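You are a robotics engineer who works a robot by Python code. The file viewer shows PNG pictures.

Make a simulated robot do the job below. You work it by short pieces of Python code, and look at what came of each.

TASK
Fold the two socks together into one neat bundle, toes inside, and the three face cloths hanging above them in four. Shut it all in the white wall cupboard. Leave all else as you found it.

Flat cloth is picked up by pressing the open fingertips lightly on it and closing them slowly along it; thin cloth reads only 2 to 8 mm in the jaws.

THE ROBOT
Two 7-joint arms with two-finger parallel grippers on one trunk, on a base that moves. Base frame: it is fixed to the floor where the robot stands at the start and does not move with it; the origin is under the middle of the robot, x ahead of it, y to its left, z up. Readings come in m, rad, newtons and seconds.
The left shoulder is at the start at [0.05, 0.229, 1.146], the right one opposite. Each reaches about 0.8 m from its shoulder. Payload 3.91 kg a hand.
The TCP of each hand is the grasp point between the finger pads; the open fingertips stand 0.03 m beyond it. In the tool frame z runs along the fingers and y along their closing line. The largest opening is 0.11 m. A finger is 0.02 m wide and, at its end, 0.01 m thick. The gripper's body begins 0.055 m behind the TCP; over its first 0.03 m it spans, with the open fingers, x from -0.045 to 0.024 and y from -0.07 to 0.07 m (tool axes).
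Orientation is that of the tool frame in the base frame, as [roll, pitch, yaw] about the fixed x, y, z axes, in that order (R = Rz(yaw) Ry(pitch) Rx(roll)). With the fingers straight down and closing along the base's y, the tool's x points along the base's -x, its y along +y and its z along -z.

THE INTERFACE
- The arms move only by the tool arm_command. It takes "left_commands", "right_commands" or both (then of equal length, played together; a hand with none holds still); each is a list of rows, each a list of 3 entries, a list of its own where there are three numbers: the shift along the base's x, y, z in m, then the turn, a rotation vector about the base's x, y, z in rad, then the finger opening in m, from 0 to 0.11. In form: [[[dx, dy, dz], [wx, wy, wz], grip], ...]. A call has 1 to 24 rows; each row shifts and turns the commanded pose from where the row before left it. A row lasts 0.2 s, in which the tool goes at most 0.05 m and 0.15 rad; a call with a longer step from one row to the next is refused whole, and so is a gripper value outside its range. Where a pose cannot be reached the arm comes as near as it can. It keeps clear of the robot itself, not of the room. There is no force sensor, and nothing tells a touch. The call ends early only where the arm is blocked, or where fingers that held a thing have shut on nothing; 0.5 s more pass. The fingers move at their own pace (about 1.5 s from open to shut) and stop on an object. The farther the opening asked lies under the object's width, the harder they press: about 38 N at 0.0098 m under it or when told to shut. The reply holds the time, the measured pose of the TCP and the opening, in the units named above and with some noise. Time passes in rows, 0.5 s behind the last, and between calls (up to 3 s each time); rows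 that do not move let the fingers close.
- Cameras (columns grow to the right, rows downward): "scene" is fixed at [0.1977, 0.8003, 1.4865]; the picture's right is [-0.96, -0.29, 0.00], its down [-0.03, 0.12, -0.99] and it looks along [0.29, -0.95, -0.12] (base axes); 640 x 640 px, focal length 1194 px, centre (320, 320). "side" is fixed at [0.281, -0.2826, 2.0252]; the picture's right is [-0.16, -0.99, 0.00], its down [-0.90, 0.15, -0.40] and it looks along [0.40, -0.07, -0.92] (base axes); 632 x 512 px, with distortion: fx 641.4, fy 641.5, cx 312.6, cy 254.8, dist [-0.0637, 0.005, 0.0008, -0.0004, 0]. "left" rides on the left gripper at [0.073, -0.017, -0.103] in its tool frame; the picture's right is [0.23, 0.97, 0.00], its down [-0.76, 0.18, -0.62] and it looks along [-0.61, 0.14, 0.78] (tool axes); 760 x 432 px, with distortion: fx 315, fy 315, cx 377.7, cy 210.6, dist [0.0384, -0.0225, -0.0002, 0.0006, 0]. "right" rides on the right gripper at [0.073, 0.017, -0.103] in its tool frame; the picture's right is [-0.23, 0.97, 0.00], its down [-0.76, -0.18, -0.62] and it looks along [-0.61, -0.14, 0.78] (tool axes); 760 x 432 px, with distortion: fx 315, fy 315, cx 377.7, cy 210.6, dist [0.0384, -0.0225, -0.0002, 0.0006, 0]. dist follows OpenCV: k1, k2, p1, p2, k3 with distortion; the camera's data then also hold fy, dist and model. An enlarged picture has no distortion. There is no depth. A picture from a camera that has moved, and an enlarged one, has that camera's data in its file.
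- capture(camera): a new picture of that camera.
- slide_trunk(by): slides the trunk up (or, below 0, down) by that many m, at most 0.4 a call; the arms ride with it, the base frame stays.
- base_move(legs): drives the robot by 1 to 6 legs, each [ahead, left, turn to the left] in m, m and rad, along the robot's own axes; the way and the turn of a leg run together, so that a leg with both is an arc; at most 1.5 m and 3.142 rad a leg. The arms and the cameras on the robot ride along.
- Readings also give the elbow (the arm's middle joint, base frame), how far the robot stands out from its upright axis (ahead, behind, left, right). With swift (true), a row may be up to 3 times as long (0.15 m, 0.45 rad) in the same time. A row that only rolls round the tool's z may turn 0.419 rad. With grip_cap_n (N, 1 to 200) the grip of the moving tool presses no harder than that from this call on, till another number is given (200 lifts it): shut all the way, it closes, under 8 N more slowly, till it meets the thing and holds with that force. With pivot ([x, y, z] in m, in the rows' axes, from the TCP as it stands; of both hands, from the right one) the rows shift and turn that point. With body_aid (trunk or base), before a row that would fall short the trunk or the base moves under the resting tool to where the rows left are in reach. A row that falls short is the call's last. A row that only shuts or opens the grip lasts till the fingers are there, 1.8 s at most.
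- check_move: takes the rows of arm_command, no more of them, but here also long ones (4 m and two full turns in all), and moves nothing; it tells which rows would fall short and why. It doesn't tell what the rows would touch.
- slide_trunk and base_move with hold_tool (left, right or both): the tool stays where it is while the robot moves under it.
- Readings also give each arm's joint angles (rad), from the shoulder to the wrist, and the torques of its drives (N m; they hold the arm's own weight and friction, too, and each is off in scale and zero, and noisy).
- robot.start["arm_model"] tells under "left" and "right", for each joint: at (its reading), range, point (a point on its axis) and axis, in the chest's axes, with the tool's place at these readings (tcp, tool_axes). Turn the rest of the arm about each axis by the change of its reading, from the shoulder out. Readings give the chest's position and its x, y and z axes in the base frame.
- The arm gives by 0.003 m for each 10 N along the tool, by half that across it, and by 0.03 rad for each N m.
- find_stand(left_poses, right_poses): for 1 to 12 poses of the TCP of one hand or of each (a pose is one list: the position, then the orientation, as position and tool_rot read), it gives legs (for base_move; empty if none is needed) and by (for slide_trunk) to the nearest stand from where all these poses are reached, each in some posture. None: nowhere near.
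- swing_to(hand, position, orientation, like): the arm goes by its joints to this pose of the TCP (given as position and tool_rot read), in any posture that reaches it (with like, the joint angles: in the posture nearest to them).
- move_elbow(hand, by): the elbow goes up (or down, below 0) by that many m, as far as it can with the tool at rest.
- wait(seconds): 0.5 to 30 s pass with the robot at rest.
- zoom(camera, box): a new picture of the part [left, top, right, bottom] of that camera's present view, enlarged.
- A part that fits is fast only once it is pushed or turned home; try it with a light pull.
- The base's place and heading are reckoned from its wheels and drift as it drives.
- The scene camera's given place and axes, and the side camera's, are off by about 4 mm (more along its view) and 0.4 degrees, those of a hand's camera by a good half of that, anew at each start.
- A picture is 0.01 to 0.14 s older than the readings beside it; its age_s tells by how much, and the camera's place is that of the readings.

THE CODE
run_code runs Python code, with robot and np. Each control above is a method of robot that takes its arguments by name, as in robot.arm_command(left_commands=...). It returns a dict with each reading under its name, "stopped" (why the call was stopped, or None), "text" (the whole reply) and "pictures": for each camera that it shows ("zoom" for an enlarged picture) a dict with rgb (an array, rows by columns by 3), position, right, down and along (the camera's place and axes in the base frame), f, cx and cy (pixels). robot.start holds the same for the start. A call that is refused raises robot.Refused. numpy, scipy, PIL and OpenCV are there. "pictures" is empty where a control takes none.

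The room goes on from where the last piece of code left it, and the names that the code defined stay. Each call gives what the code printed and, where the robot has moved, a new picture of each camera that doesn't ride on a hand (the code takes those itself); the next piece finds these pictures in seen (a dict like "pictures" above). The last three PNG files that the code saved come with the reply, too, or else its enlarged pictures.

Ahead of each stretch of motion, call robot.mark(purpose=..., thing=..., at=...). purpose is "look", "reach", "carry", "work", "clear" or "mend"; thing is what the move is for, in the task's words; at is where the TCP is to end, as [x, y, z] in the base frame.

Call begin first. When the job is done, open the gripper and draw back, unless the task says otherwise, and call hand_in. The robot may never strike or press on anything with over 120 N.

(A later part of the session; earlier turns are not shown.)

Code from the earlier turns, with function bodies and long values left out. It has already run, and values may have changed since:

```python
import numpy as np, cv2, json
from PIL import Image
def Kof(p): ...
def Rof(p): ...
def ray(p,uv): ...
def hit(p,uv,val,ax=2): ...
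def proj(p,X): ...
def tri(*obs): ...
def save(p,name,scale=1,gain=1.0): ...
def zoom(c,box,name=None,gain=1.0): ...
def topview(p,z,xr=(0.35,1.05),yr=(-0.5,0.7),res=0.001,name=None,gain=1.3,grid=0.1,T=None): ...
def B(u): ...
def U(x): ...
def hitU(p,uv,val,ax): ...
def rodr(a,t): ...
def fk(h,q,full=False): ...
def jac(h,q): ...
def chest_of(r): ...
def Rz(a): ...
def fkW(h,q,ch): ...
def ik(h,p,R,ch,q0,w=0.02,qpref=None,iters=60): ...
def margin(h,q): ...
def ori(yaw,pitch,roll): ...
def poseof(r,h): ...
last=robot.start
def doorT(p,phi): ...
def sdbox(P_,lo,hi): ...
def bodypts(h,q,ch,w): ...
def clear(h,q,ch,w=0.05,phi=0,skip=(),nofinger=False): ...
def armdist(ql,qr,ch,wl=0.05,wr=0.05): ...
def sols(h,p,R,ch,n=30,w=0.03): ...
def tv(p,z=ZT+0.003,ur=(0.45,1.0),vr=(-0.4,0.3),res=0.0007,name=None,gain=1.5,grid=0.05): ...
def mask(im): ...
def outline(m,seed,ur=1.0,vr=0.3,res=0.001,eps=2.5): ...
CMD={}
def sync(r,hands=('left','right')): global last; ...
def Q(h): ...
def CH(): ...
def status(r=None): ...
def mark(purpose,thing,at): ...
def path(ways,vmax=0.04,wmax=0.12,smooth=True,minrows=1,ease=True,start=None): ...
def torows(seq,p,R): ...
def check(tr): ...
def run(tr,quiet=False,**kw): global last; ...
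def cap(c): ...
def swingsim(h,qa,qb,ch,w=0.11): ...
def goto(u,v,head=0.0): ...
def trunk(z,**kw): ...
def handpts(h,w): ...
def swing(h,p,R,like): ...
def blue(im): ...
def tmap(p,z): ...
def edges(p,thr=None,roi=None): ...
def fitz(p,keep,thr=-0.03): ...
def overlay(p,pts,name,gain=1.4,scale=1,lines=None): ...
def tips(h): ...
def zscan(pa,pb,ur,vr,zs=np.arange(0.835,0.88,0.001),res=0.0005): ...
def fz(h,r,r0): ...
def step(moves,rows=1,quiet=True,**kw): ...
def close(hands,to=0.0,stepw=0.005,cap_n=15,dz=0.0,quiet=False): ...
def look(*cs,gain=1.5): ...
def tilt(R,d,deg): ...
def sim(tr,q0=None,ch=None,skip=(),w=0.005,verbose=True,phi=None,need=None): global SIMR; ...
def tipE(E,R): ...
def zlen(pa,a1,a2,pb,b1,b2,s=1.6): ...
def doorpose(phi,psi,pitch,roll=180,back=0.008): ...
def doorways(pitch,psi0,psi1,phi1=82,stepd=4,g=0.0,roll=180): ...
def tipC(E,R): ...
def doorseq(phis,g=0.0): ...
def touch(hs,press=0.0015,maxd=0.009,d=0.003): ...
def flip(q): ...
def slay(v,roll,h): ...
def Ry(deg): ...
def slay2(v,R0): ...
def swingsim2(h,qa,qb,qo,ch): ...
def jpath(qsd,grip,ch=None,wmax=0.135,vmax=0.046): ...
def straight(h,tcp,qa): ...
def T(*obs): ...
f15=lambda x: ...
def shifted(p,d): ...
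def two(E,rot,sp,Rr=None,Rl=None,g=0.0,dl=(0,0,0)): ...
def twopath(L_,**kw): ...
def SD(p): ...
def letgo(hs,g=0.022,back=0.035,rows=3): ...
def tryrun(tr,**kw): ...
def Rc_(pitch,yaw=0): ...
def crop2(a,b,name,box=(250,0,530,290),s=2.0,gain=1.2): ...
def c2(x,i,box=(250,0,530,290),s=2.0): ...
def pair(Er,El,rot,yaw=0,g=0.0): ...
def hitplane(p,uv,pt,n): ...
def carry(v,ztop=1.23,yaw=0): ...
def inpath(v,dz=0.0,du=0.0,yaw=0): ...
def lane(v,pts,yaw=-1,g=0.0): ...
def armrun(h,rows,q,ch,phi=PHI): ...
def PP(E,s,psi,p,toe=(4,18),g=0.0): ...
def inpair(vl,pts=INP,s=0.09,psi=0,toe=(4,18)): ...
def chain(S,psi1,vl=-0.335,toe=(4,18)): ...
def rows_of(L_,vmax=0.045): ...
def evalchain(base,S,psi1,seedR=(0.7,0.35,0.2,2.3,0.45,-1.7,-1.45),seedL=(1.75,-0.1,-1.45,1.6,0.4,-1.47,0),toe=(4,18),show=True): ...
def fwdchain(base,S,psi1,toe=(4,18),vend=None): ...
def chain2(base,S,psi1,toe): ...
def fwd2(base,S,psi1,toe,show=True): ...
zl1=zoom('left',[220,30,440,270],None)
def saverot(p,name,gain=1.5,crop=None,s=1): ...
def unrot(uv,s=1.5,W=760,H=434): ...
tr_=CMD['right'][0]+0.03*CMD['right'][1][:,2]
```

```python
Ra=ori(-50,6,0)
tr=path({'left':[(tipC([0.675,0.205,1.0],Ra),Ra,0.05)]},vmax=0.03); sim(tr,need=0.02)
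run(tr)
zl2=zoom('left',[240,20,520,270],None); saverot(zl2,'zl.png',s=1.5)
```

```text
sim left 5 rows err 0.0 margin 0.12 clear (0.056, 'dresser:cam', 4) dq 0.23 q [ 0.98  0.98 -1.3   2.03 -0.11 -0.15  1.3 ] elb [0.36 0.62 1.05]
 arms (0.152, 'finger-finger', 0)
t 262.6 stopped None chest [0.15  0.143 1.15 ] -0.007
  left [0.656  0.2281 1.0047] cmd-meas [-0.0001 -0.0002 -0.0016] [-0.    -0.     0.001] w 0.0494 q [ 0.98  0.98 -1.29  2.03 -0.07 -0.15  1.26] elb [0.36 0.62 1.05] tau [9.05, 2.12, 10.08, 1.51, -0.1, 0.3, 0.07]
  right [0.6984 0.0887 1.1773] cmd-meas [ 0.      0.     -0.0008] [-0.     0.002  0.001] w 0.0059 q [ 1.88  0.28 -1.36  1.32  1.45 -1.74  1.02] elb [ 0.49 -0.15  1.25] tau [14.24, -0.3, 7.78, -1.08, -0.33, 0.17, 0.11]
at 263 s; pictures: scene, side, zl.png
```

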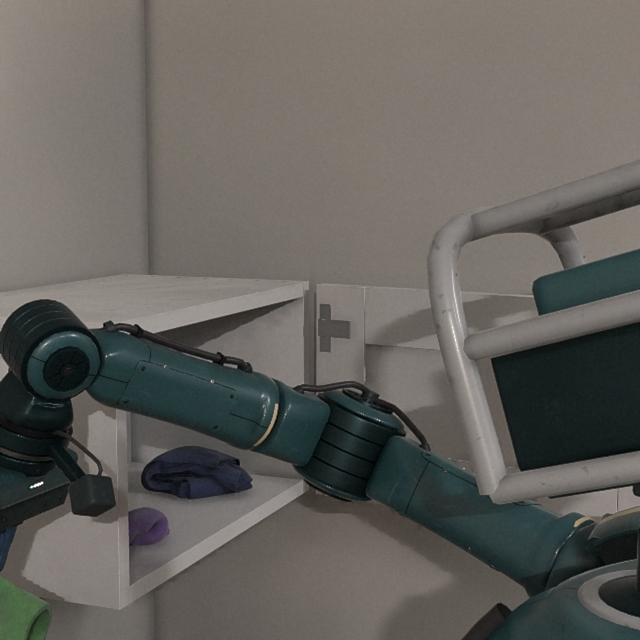

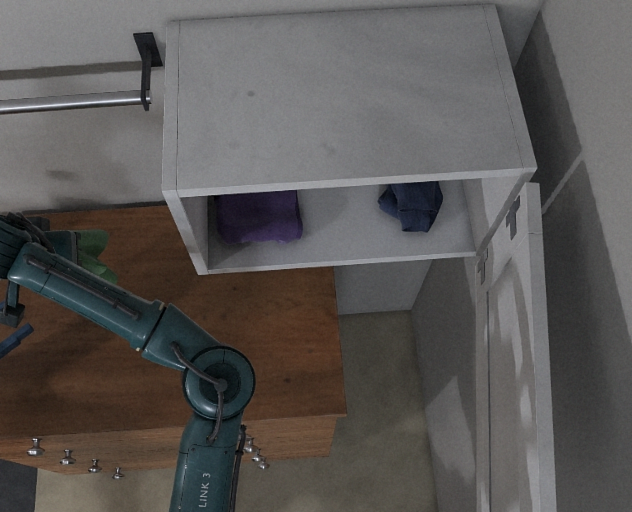

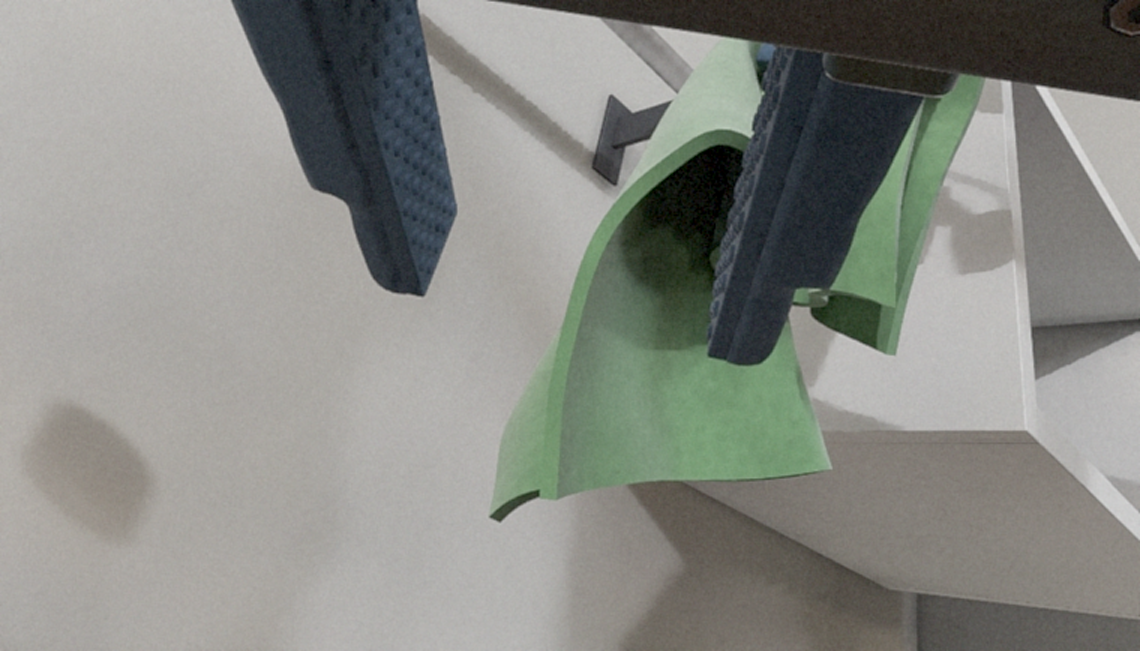

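```python
tp,R=poseof(last,'left')
for nm,a,b in[('C1',(350,586),(548,497)),('C2',(388,583),(496,517)),('sil',(695,527),(830,468)),('U1',(673,383),(895,305)),('U2',(728,412),(890,352)),('arch',(480,235),(720,137)),('edge',(372,345),(580,290)),('edge2',(355,450),(557,400))]:
    X,e=T((zl1,unrot(a)),(zl2,unrot(b))); print(nm,X,e,(R.T@(X-tp)).round(3))
```

```text
C1 [0.7253 0.1494 0.9773] [0.0004, 0.0004] [0.016 0.003 0.107]
C2 [0.781  0.1141 0.9776] [0.0011, 0.0011] [0.009 0.023 0.17 ]
sil [0.704  0.0508 1.0152] [0.0007, 0.0007] [-0.028 -0.077  0.165]
U1 [0.6625 0.099  1.0448] [0.0009, 0.0009] [-0.051 -0.078  0.098]
U2 [0.6792 0.0645 1.0467] [0.001, 0.001] [-0.056 -0.087  0.135]
arch [0.6905 0.1499 1.0749] [0.001, 0.001] [-0.078 -0.024  0.074]
edge [0.7287 0.1559 1.0373] [0.0061, 0.0061] [-0.043  0.009  0.098]
edge2 [0.7302 0.1529 1.0068] [0.0058, 0.0058] [-0.013  0.009  0.105]
at 263 s; pictures: none, as the robot has not moved
```

```python
Ra=ori(-56,2,0)
tr=path({'left':[(tipC([0.699,0.167,0.999],Ra),Ra,0.05),(tipC([0.725,0.129,0.998],Ra),Ra,0.05)]},vmax=0.025); sim(tr,need=0.02)
mark('mend','green face cloth',tr['left'][-1][0])
run(tr)
zl3=zoom('left',[240,20,520,270],None); saverot(zl3,'zl.png',s=1.5)
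```

```text
sim left 5 rows err 0.0 margin 0.53 clear (0.044, 'dresser:cam', 3) dq 0.1 q [ 1.03  0.68 -1.3   1.71 -0.1  -0.01  1.25] elb [0.42 0.55 1.02]
 arms (0.128, 'body-finger', 4)
t 264.0 stopped None chest [0.15  0.143 1.15 ] -0.007
  left [0.7086 0.1536 1.    ] cmd-meas [-0.0003  0.0002 -0.001 ] [-0.001 -0.002 -0.001] w 0.0494 q [ 1.03  0.68 -1.31  1.71 -0.08 -0.01  1.23] elb [0.42 0.55 1.02] tau [11.37, 1.05, 10.35, 2.09, 0.1, 0.2, 0.02]
  right [0.6983 0.089  1.1774] cmd-meas [ 0.     -0.0003 -0.0009] [-0.     0.002 -0.001] w 0.0059 q [ 1.88  0.28 -1.36  1.32  1.45 -1.74  1.02] elb [ 0.49 -0.15  1.25] tau [13.9, 0.1, 7.8, -1.08, -0.33, 0.16, 0.12]
at 264 s; pictures: scene, side, zl.png
```

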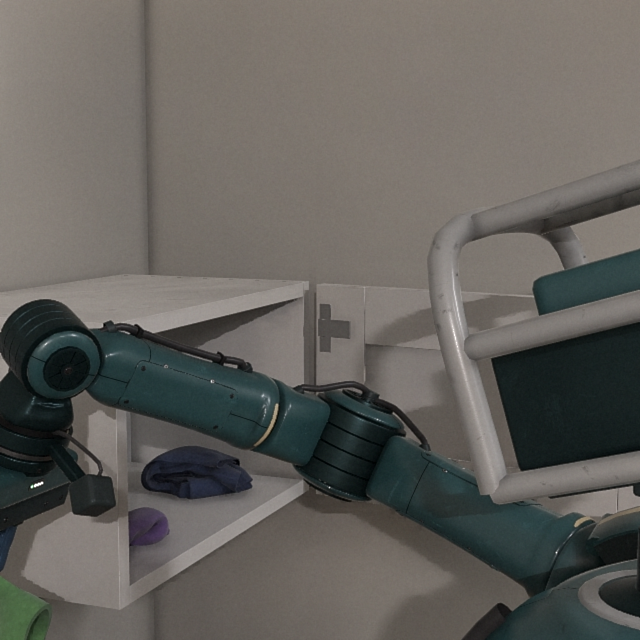

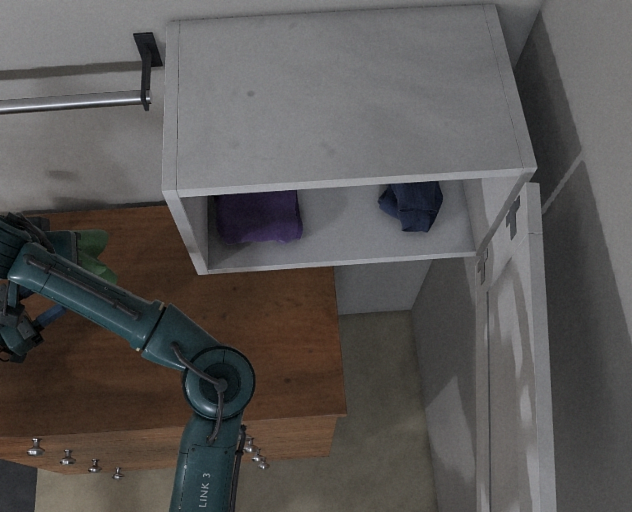

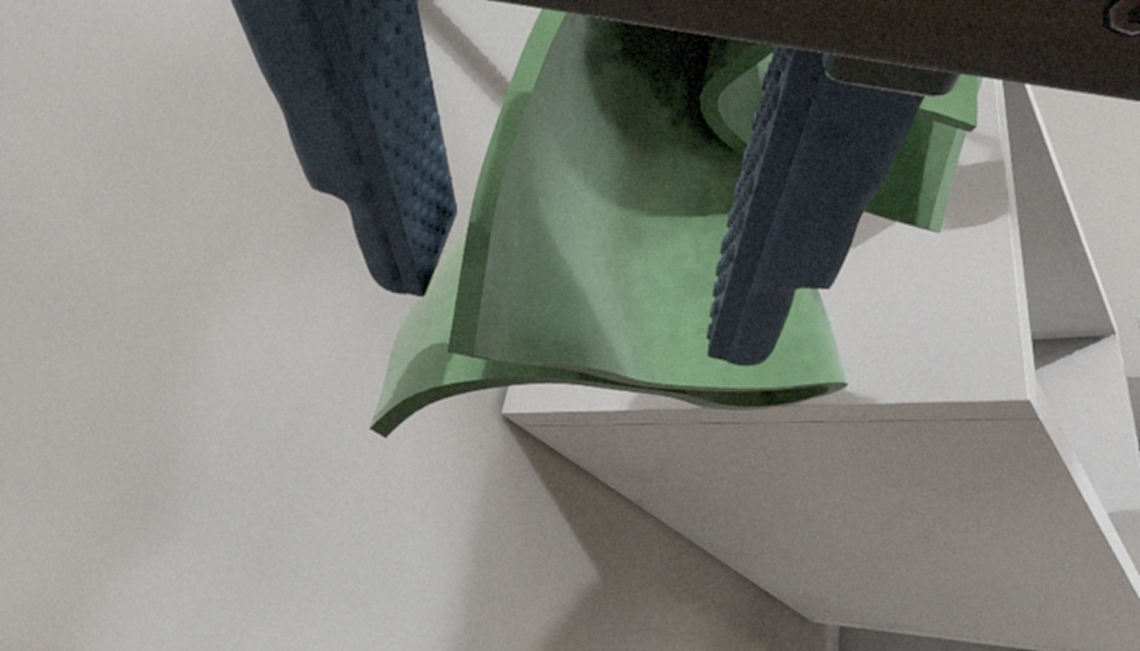

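```python
tp,R=poseof(last,'left')
X,e=T((zl1,unrot((350,586))),(zl2,unrot((548,497))),(zl3,unrot((462,354)))); print(X,e,(R.T@(X-tp)).round(4))
assert (R.T@(X-tp))[2]<0.02
close(['left'],stepw=0.009,cap_n=18)
zl3=zoom('left',[240,20,520,270],None); saverot(zl3,'zl.png',s=1.2)
```

```text
[0.7268 0.1483 0.977 ] [0.0003, 0.0009, 0.0008] [0.0224 0.0122 0.0154]
t 267.7 stopped None chest [0.15  0.143 1.15 ] -0.007
  left [0.7079 0.1532 1.    ] cmd-meas [ 0.0003  0.0006 -0.001 ] [-0.001 -0.002 -0.001] w 0.0031 q [ 1.03  0.68 -1.31  1.72 -0.08 -0.02  1.23] elb [0.42 0.55 1.02] tau [11.32, 1.33, 10.06, 1.87, 0.12, 0.32, -0.03]
  right [0.6984 0.0889 1.1773] cmd-meas [-0.0001 -0.0002 -0.0008] [-0.     0.002  0.001] w 0.0059 q [ 1.88  0.28 -1.36  1.32  1.45 -1.74  1.02] elb [ 0.49 -0.15  1.25] tau [14.16, -0.23, 7.94, -1.02, -0.33, 0.16, 0.15]
at 268 s; pictures: scene, side, zl.png
```

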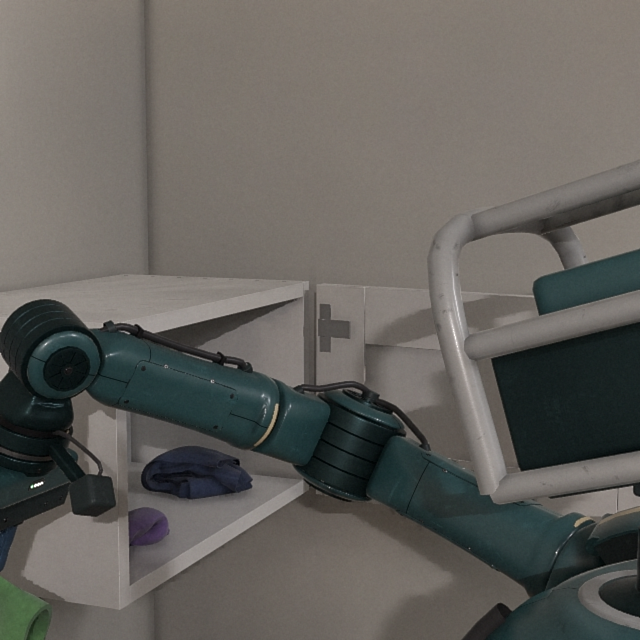

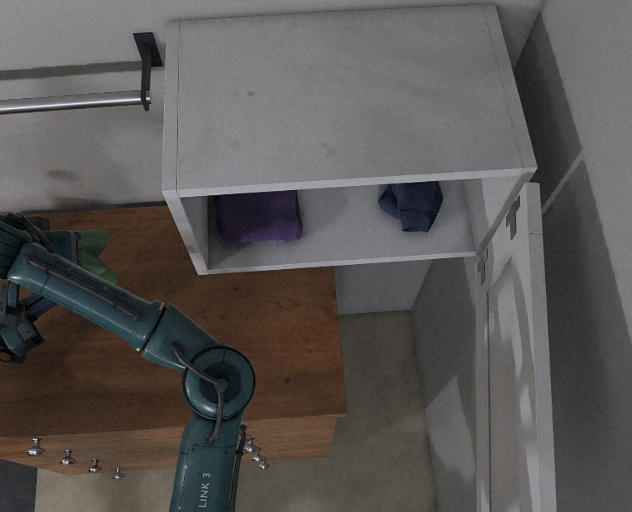

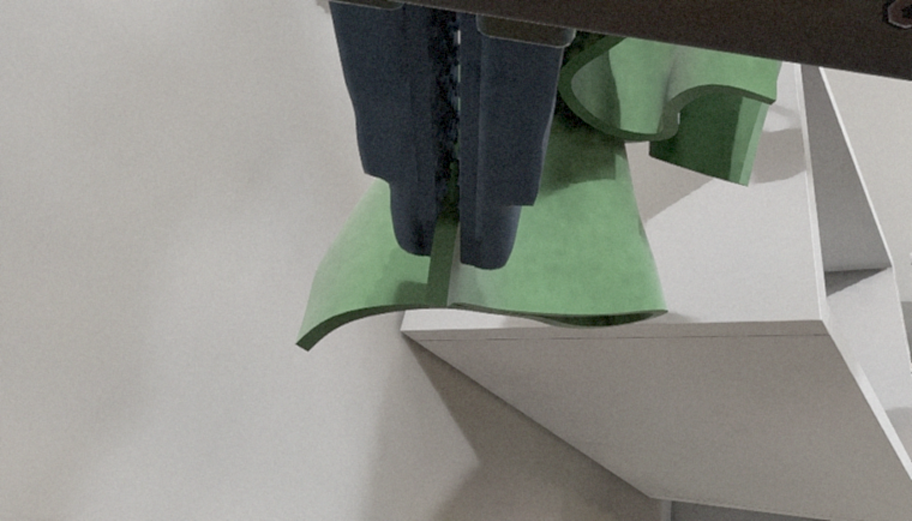

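```python
def TP(E,R,g): return (tipC(E,R),R,g)
pr,Rr=CMD['right']
trA=path({'left':[TP([0.722,0.195,1.065],ori(-40,8,35),0.0),TP([0.715,0.232,1.16],ori(-26,14,75),0.0),TP([0.71,0.222,1.235],ori(-20,17,90),0.0)]},vmax=0.04)
qs=sim(trA,need=0.02)
st={'left':trA['left'][-1],'right':(pr,Rr,0.0)}
trB=path({'left':[TP([0.71,0.222,1.24],ori(-20,17,90),0.0),TP([0.71,0.215,1.275],ori(-14,17,90),0.0),TP([0.71,0.205,1.29],ori(-10,17,90),0.0),TP([0.71,0.205,1.29],ori(-10,17,90),0.0)],
          'right':[(pr,Rr,0.04),TP([0.69,0.06,1.16],ori(5,58,0),0.05),TP([0.645,0.06,1.10],ori(18,32,0),0.05),TP([0.62,0.09,1.05],ori(28,12,0),0.05)]},vmax=0.04,start=st)
trB['right']=[(pr,Rr,0.04)]+trB['right']; trB['left']=[trA['left'][-1]]+trB['left']
for i in range(1,3): trB['right'][i]=trB['right'][i][:2]+(max(0.04,trB['right'][i][2]),)
sim(trB,q0=qs,need=0.02)
mark('mend','green face cloth',trB['left'][-1][0])
run(trA,quiet=True); run(trB)
look('right','left',gain=1.4)
```

```text
sim left 15 rows err 0.0 margin 0.38 clear (0.05, 'dresser:cam', 0) dq 0.2 q [ 2.54  0.65 -2.18  2.04  0.88 -0.7  -0.  ] elb [0.36 0.55 1.35]
 arms (0.052, 'finger-body', 14)
 sim left 12 rows err 0.0 margin 0.35 clear (0.143, 'trunk:fore', 6) dq 0.1 q [ 2.6   0.49 -2.09  1.9   1.11 -0.91 -0.03] elb [0.36 0.5  1.39]
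 sim right 12 rows err 0.0 margin 0.08 clear (0.093, 'cleft:body', 3) dq 0.26 q [ 1.34  0.87 -1.57  2.43  0.01 -1.08  1.46] elb [ 0.41 -0.31  1.1 ]
 arms (0.052, 'finger-body', 0)
t 274.5 stopped None chest [0.15  0.143 1.15 ] -0.007
  left [0.682  0.2099 1.3004] cmd-meas [-0.0002  0.     -0.0016] [ 0.003 -0.001 -0.004] w 0.0031 q [ 2.57  0.5  -2.05  1.9   1.1  -0.94 -0.05] elb [0.36 0.5  1.38] tau [9.45, -0.03, 7.64, -4.74, -0.72, 0.03, 0.0]
  right [0.5941 0.0766 1.0572] cmd-meas [-0.     -0.0004 -0.001 ] [0.001 0.    0.001] w 0.0499 q [ 1.31  0.86 -1.54  2.43  0.01 -1.09  1.44] elb [ 0.41 -0.31  1.1 ] tau [9.82, -0.31, 7.51, 1.62, -0.67, 0.02, -0.04]
at 275 s; pictures: scene, side, right1.png, left1.png
```

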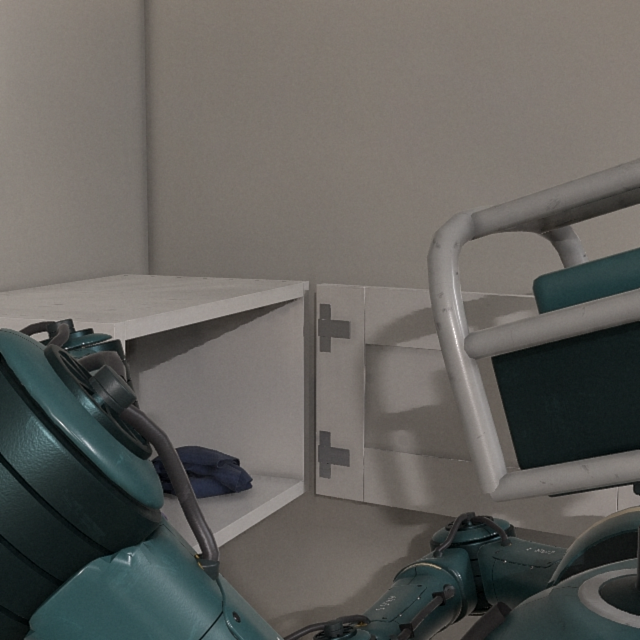

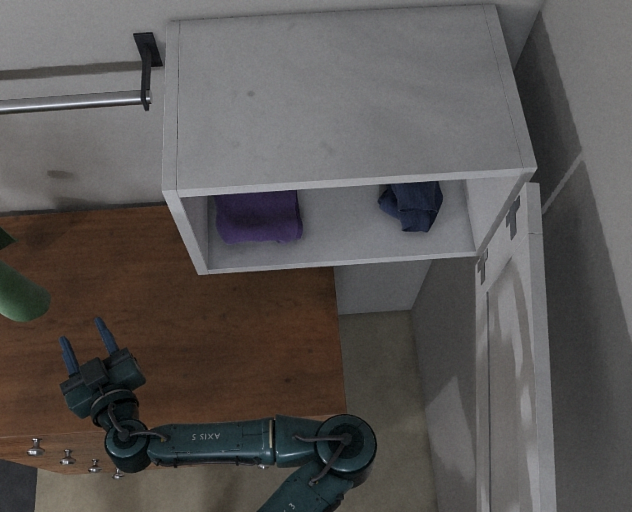

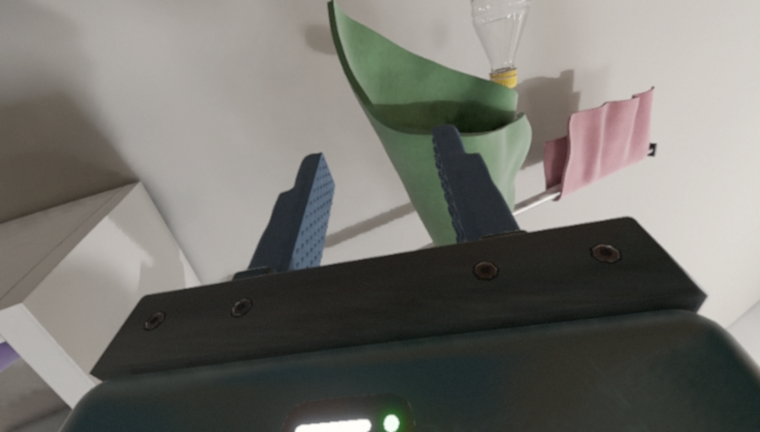

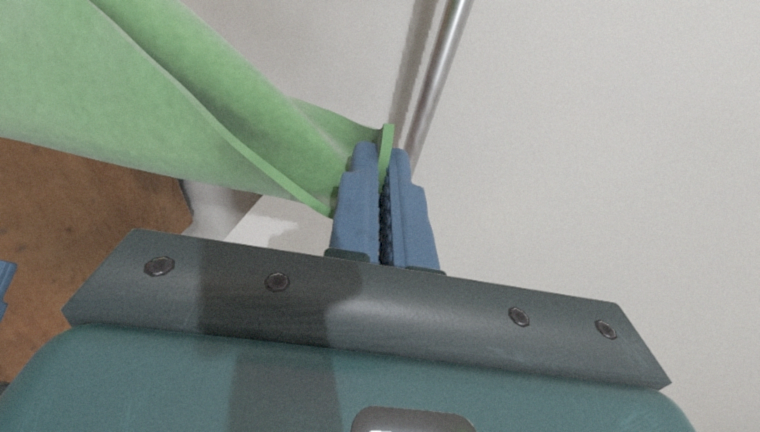

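```python
zr1=zoom('right',[300,0,580,260],None); saverot(zr1,'zr.png',s=1.5)
look('left',gain=1.4); zs=zoom('side',[0,200,130,360],'zs.png',gain=1.4)
```

```text
at 279 s; pictures: zr.png, left1.png, zs.png
```

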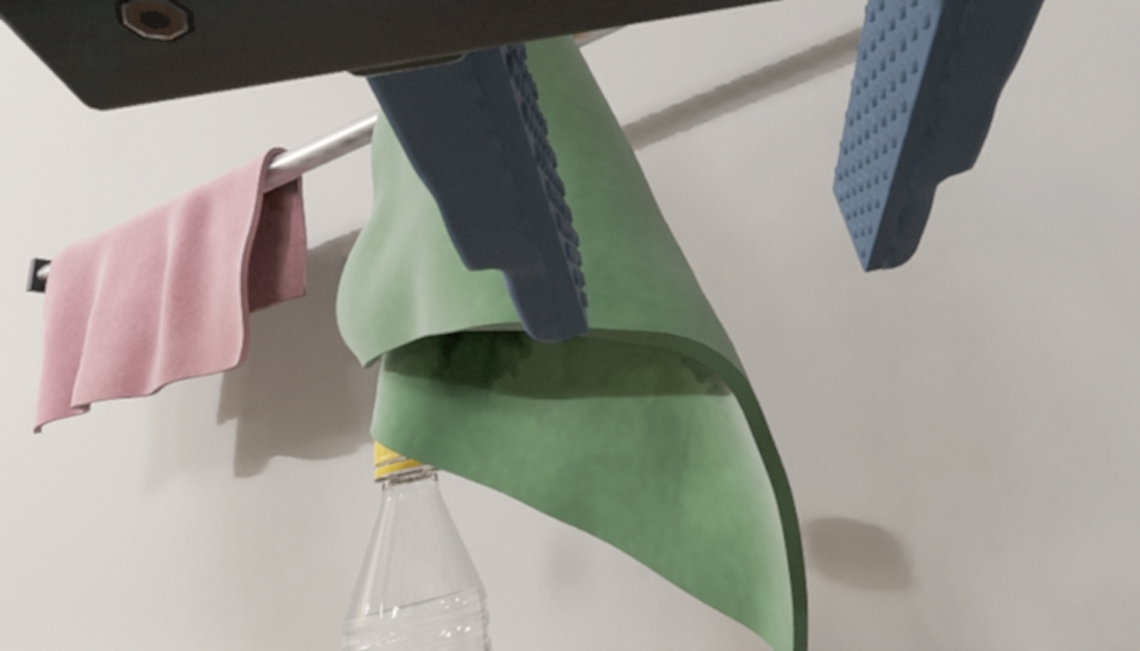

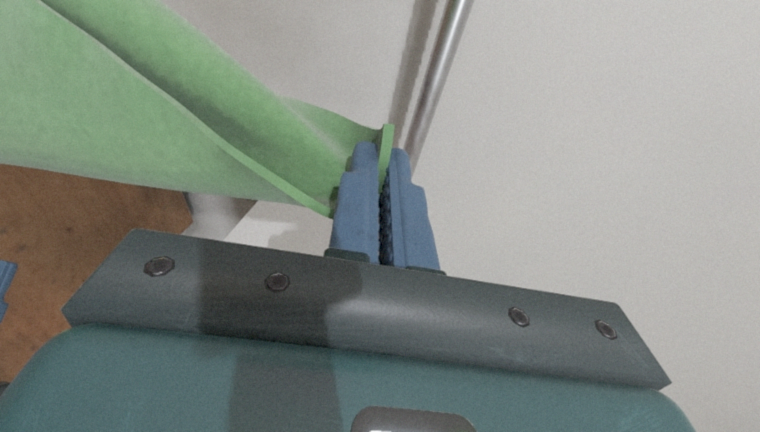

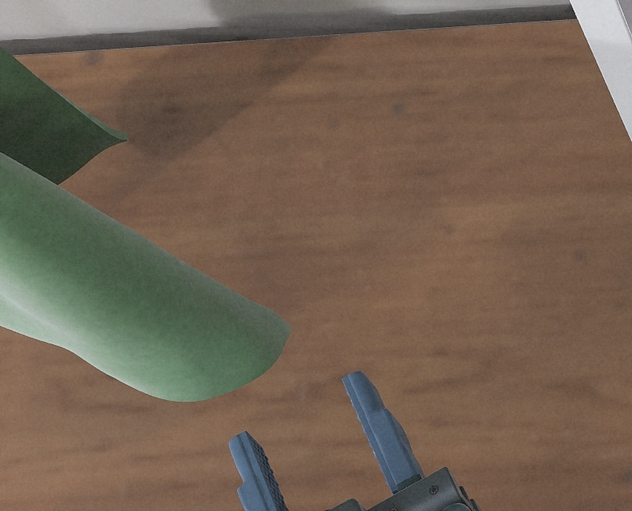

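```python
print(T((zr1,unrot((800,655))),(SD(zs),(285,330))))
tr=path({'left':[TP([0.715,0.195,1.30],ori(12,14,178),0.0)]},vmax=0.04,wmax=0.11); sim(tr,need=0.02)
mark('mend','green face cloth',tr['left'][-1][0])
run(tr)
look('right',gain=1.4)
```

```text
(array([0.6981, 0.1263, 0.9741]), [0.0015, 0.0015])
 sim left 15 rows err 0.0 margin 0.28 clear (0.12, 'trunk:fore', 14) dq 0.1 q [ 2.69  0.13 -2.2   1.72  1.26 -1.19 -1.31] elb [0.35 0.4  1.42]
 arms (0.17, 'body-body', 0)
t 282.5 stopped None chest [0.15  0.144 1.15 ] -0.007
  left [0.6868 0.1897 1.3087] cmd-meas [-0.0003 -0.0008 -0.0014] [ 0.001 -0.001 -0.002] w 0.0031 q [ 2.6   0.19 -2.08  1.72  1.19 -1.29 -1.36] elb [0.37 0.41 1.41] tau [10.0, 1.31, 6.32, -5.45, -0.85, -0.15, -0.05]
  right [0.5945 0.0764 1.0575] cmd-meas [-0.0004 -0.0002 -0.0013] [ 0.003 -0.     0.002] w 0.0499 q [ 1.32  0.86 -1.54  2.43  0.02 -1.09  1.44] elb [ 0.41 -0.31  1.1 ] tau [9.25, 0.1, 7.48, 1.89, -0.75, 0.1, 0.01]
at 283 s; pictures: scene, side, right1.png
```

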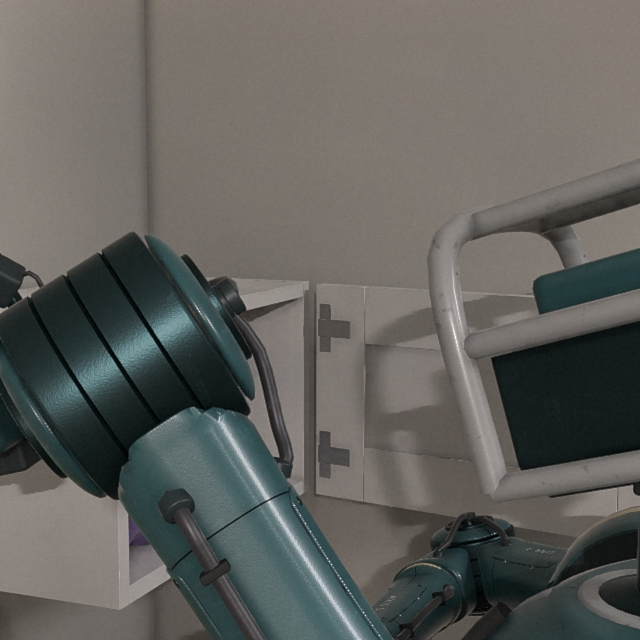

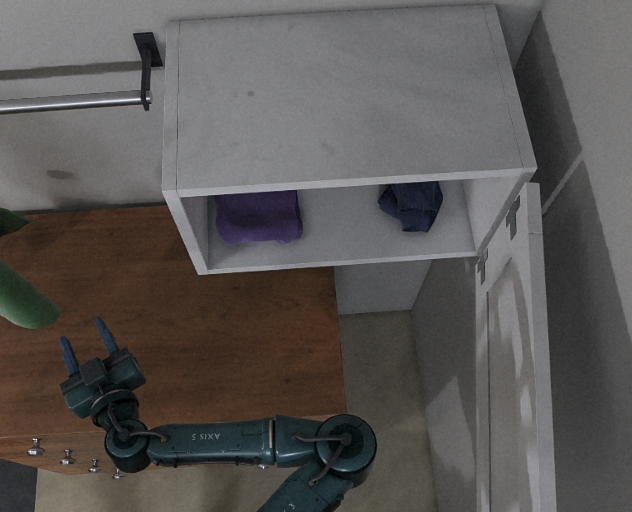

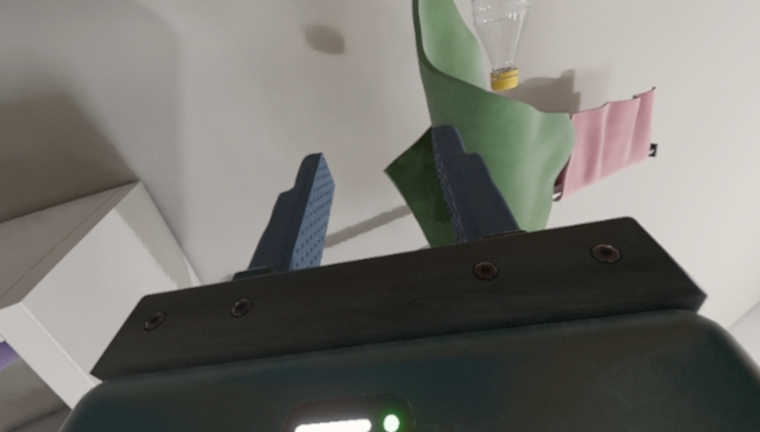

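```python
zr1=zoom('right',[340,0,620,260],None); saverot(zr1,'zr.png',s=1.5)
look('left',gain=1.4); zs=zoom('side',[0,190,130,360],'zs.png',gain=1.4)
```

```text
at 287 s; pictures: zr.png, left1.png, zs.png
```

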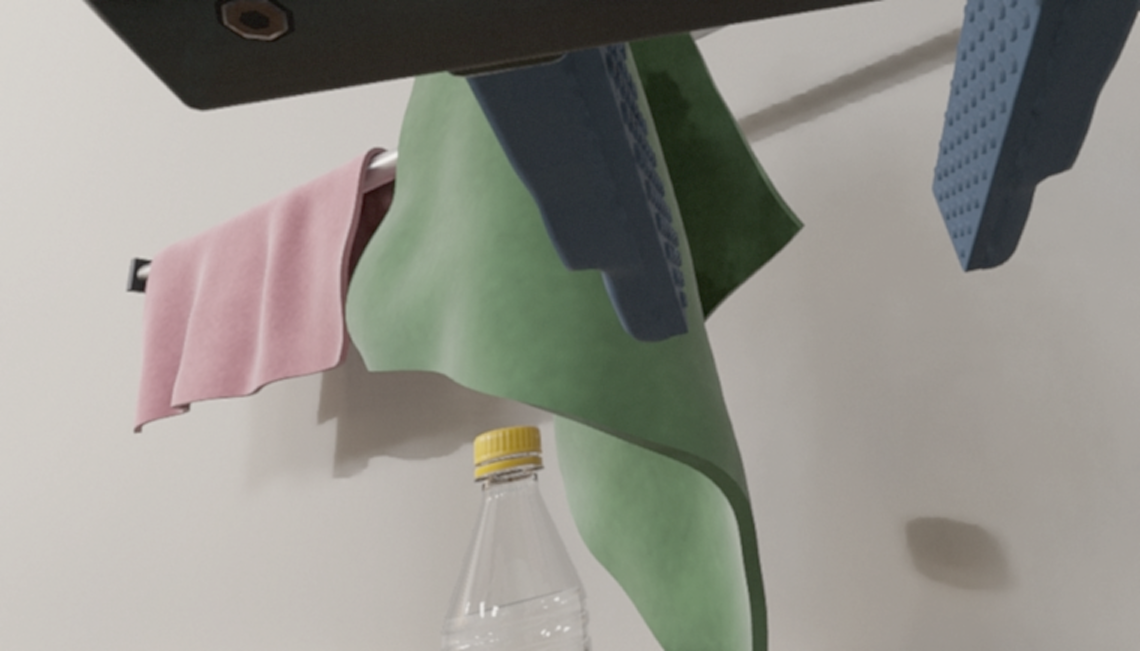

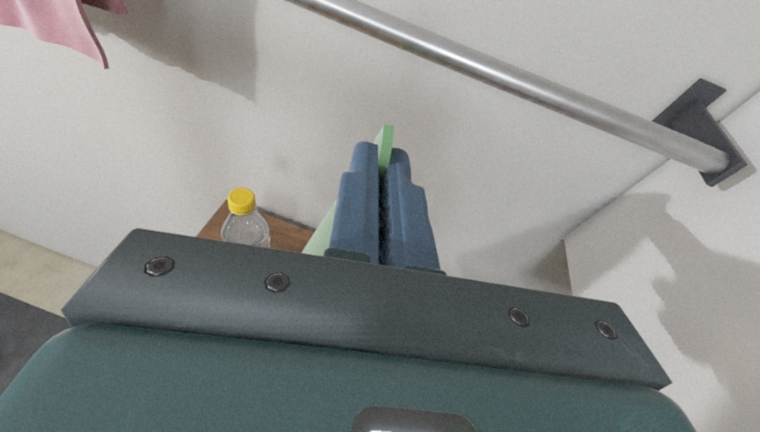

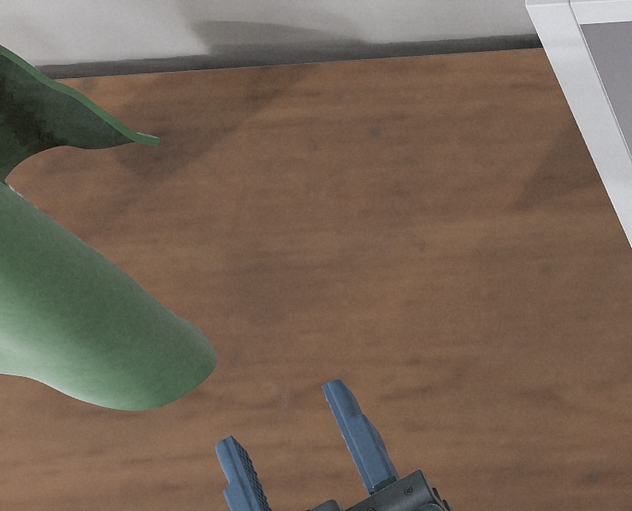

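```python
tr=path({'left':[TP([0.72,0.215,1.285],ori(22,48,165),0.0),TP([0.725,0.225,1.27],ori(5,76,90),0.0)]},vmax=0.04,wmax=0.11); sim(tr,need=0.02)
mark('mend','green face cloth',tr['left'][-1][0])
run(tr)
look('right',gain=1.4)
```

```text
sim left 18 rows err 0.0 margin 0.19 clear (0.111, 'rail:body', 17) dq 0.1 q [ 2.27  0.02 -1.87  0.58  2.04 -1.82 -0.94] elb [0.44 0.36 1.35]
 arms (0.194, 'body-body', 0)
t 290.7 stopped None chest [0.15  0.143 1.15 ] -0.007
  left [0.718  0.2248 1.3002] cmd-meas [-0.0002 -0.0005 -0.0011] [ 0.    -0.002 -0.001] w 0.0031 q [ 2.27  0.01 -1.87  0.56  2.04 -1.82 -0.95] elb [0.44 0.36 1.35] tau [12.98, 1.91, 4.8, -2.98, -0.13, 0.26, 0.06]
  right [0.5945 0.0763 1.0575] cmd-meas [-0.0005 -0.0001 -0.0013] [ 0.003 -0.     0.004] w 0.0499 q [ 1.32  0.86 -1.54  2.43  0.02 -1.09  1.44] elb [ 0.41 -0.31  1.1 ] tau [9.72, -0.06, 7.53, 2.07, -0.73, 0.09, 0.02]
at 291 s; pictures: scene, side, right1.png
```

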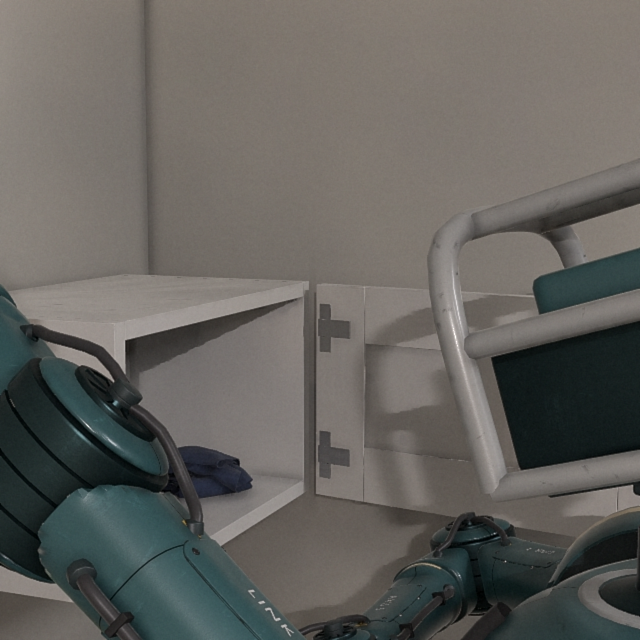

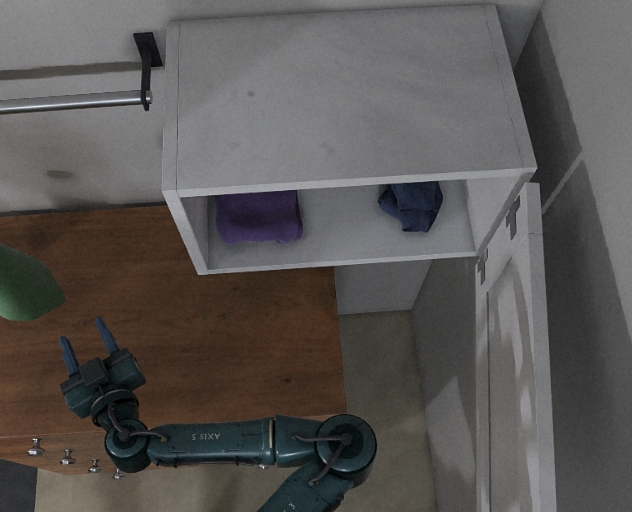

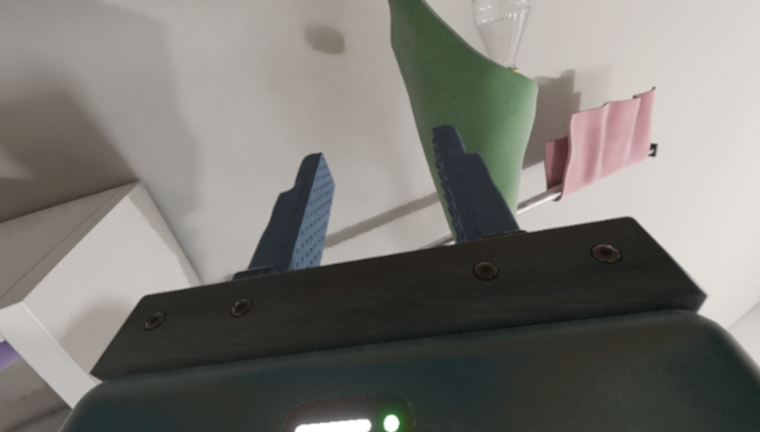

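```python
zr1=zoom('right',[340,0,620,260],None); saverot(zr1,'zr.png',s=1.5)
look('left',gain=1.4); zs=zoom('side',[0,190,130,360],'zs.png',gain=1.4)
```

```text
at 292 s; pictures: zr.png, left1.png, zs.png
```

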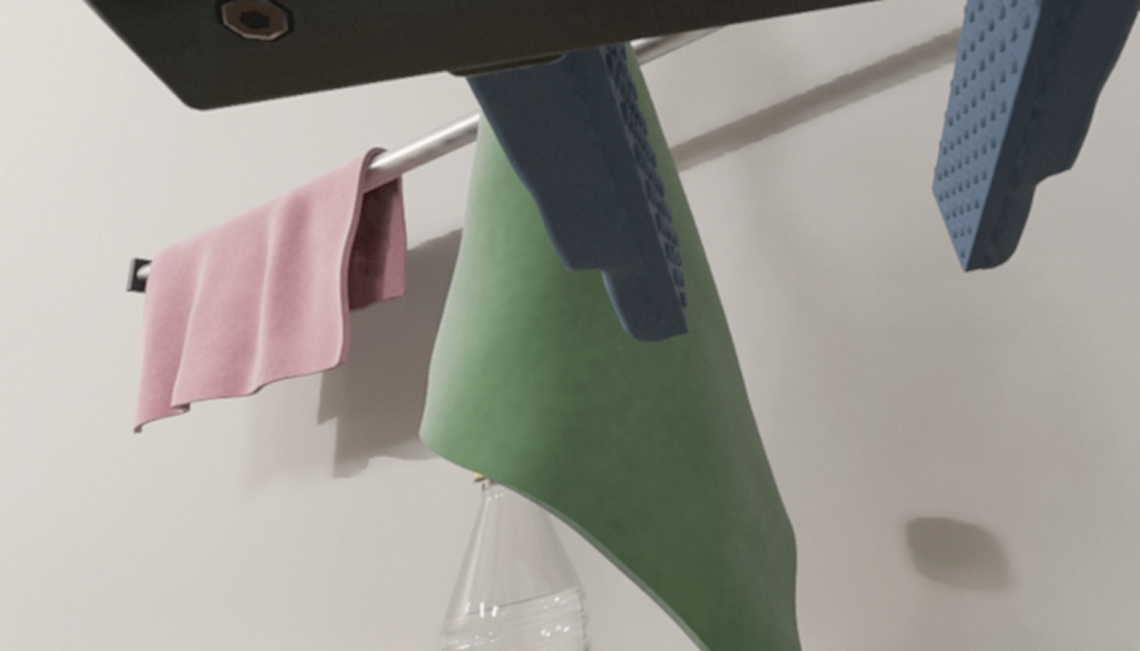

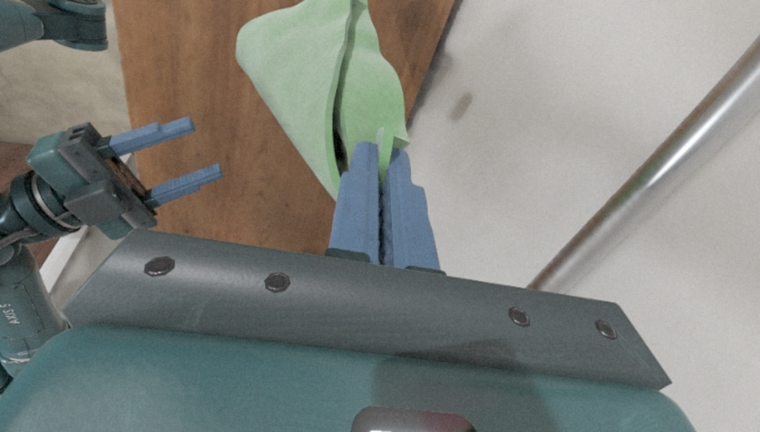

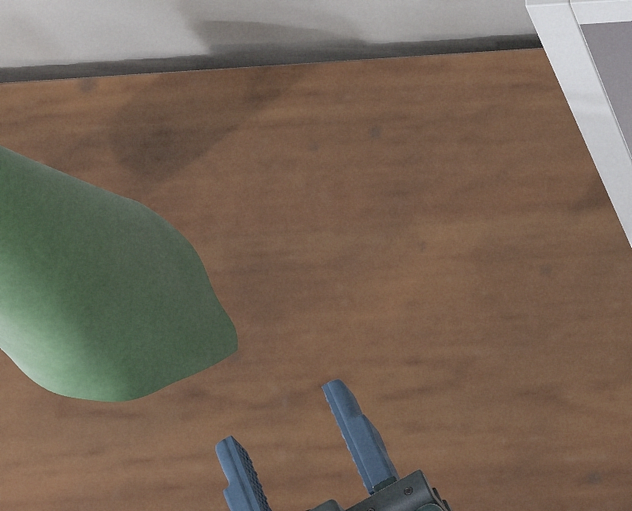

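```python
tr=path({'left':[TP([0.715,0.225,1.27],ori(100,78,90),0.0)]},vmax=0.04,wmax=0.10); sim(tr,need=0.02)
mark('mend','green face cloth',tr['left'][-1][0])
run(tr)
look('right',gain=1.4)
```

```text
sim left 18 rows err 0.0363 margin 0.01 clear (0.102, 'rail:body', 4) dq 0.16 q [ 2.26 -0.15 -2.08  0.35  2.18 -1.96  0.59] elb [0.44 0.31 1.33]
 arms (0.215, 'upper-body', 6)
Traceback (most recent call last):
  File "code148", line 1, in <module>
    tr=path({'left':[TP([0.715,0.225,1.27],ori(100,78,90),0.0)]},vmax=0.04,wmax=0.10); sim(tr,need=0.02)
                                                                                       ~~~^^^^^^^^^^^^^^
  File "code30", line 16, in sim
    if need is not None: assert SIMR['err']<0.002 and SIMR['clear']>=need and SIMR['arms']>=0.015,'plan not clear'
                                ^^^^^^^^^^^^^^^^^^^^^^^^^^^^^^^^^^^^^^^^^^^^^^^^^^^^^^^^^^^^^^^^^
AssertionError: plan not clear
at 292 s; pictures: none, as the robot has not moved
```

```python
zr1=zoom('right',[340,0,620,260],None); saverot(zr1,'zr.png',s=1.5)
look('left',gain=1.4); zs=zoom('side',[0,190,130,360],'zs.png',gain=1.4)
```

```text
at 292 s; pictures: zr.png, left1.png, zs.png
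```

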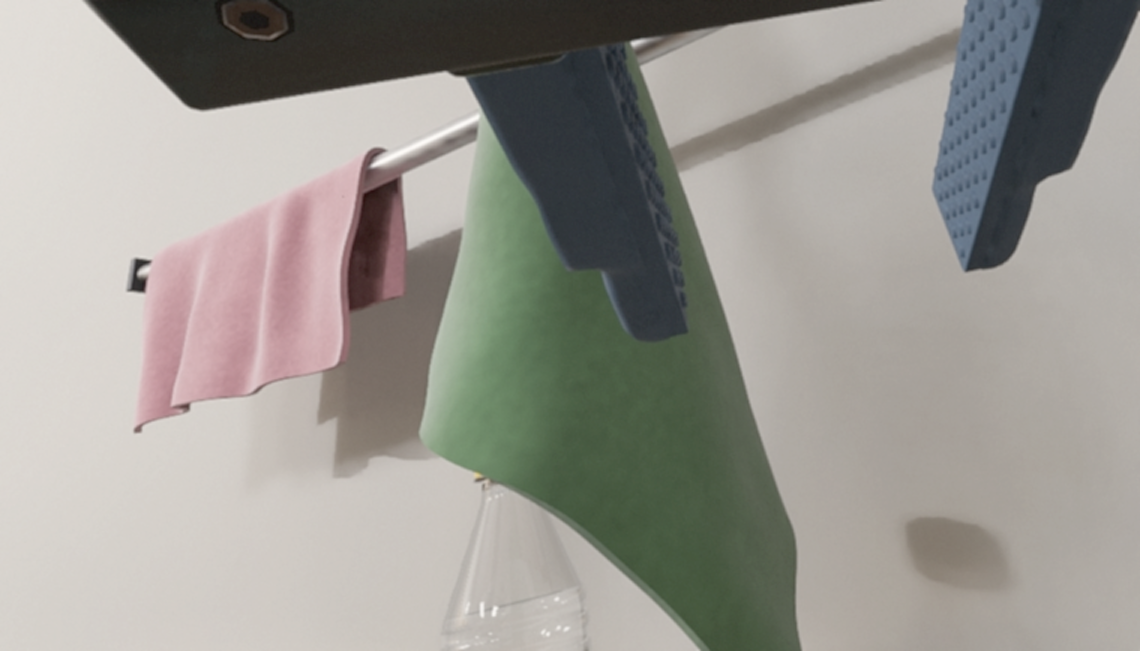

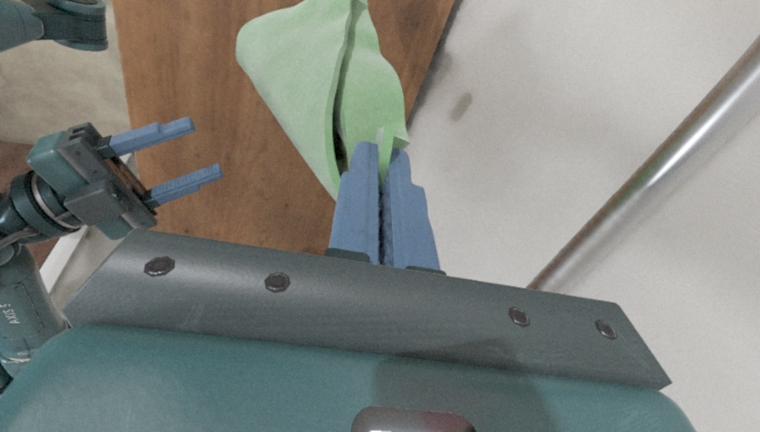

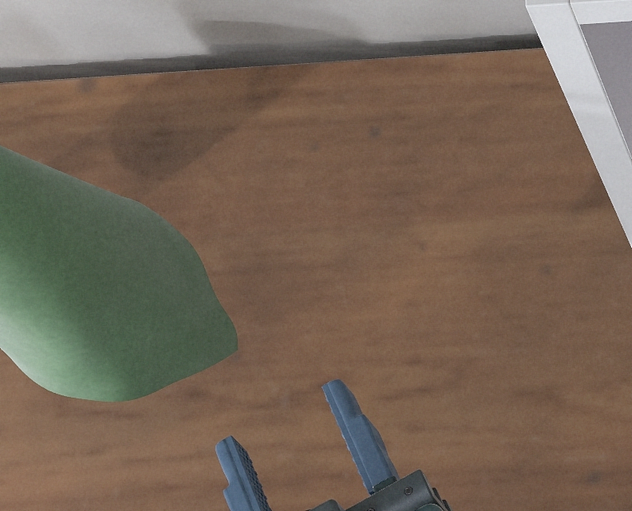

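```python
tr=path({'left':[TP([0.705,0.235,1.268],ori(10,77,-5),0.0)]},vmax=0.04,wmax=0.10); sim(tr,need=0.02)
mark('mend','green face cloth',tr['left'][-1][0])
run(tr)
look('right',gain=1.4)
```

```text
sim left 19 rows err 0.0 margin 0.19 clear (0.109, 'rail:body', 1) dq 0.1 q [ 2.35  0.09 -1.97  0.76  2.15 -1.78  0.86] elb [0.43 0.38 1.36]
 arms (0.237, 'finger-finger', 7)
t 296.7 stopped None chest [0.15  0.143 1.149] -0.007
  left [0.6995 0.2337 1.2987] cmd-meas [-0.0012  0.0001 -0.0015] [ 0.002 -0.006 -0.   ] w 0.0031 q [ 2.36  0.07 -2.03  0.73  2.21 -1.77  0.84] elb [0.43 0.38 1.36] tau [12.59, 0.96, 5.01, -3.76, -0.16, 0.13, 0.07]
  right [0.5945 0.0763 1.0576] cmd-meas [-0.0005 -0.0001 -0.0014] [ 0.003 -0.     0.002] w 0.0499 q [ 1.32  0.86 -1.54  2.43  0.02 -1.09  1.43] elb [ 0.41 -0.31  1.1 ] tau [9.38, -0.05, 7.42, 1.89, -0.78, 0.06, 0.04]
at 297 s; pictures: scene, side, right1.png
```

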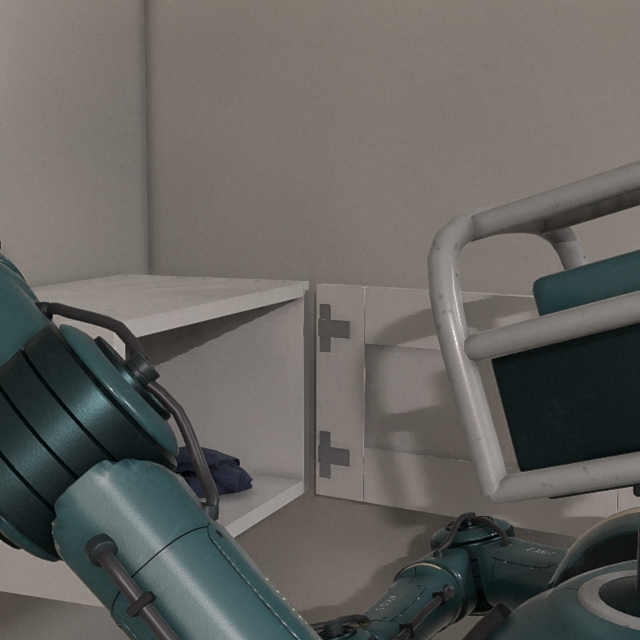

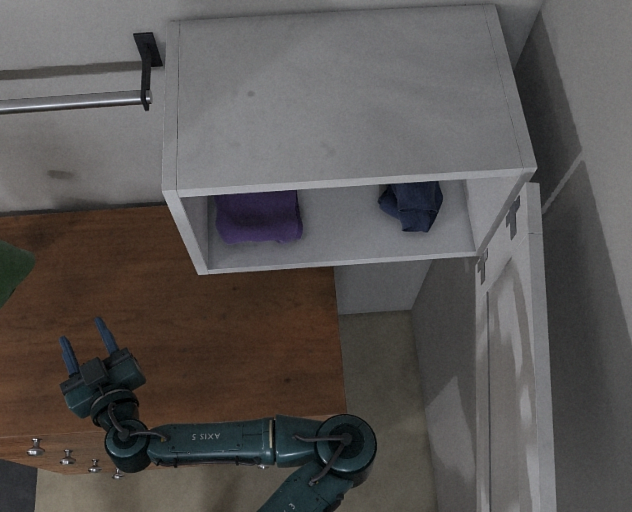

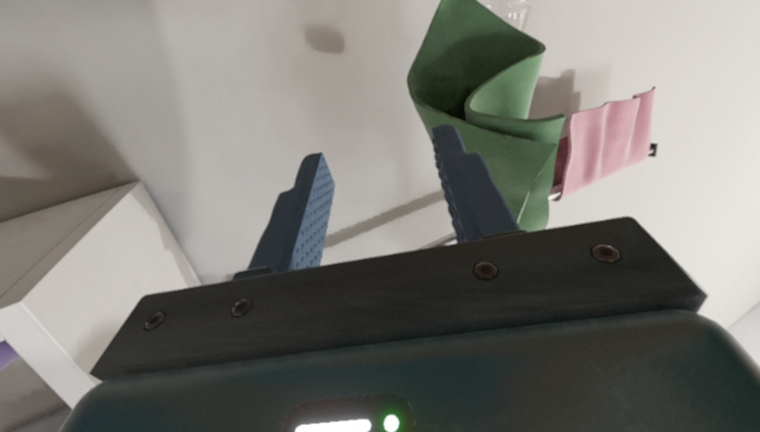

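```python
zr1=zoom('right',[390,20,620,240],None); saverot(zr1,'zr.png',s=1.5)
look('left',gain=1.5); zl1=zoom('left',[230,0,520,200],'zl.png',gain=1.5)
```

```text
at 298 s; pictures: zr.png, left1.png, zl.png
```

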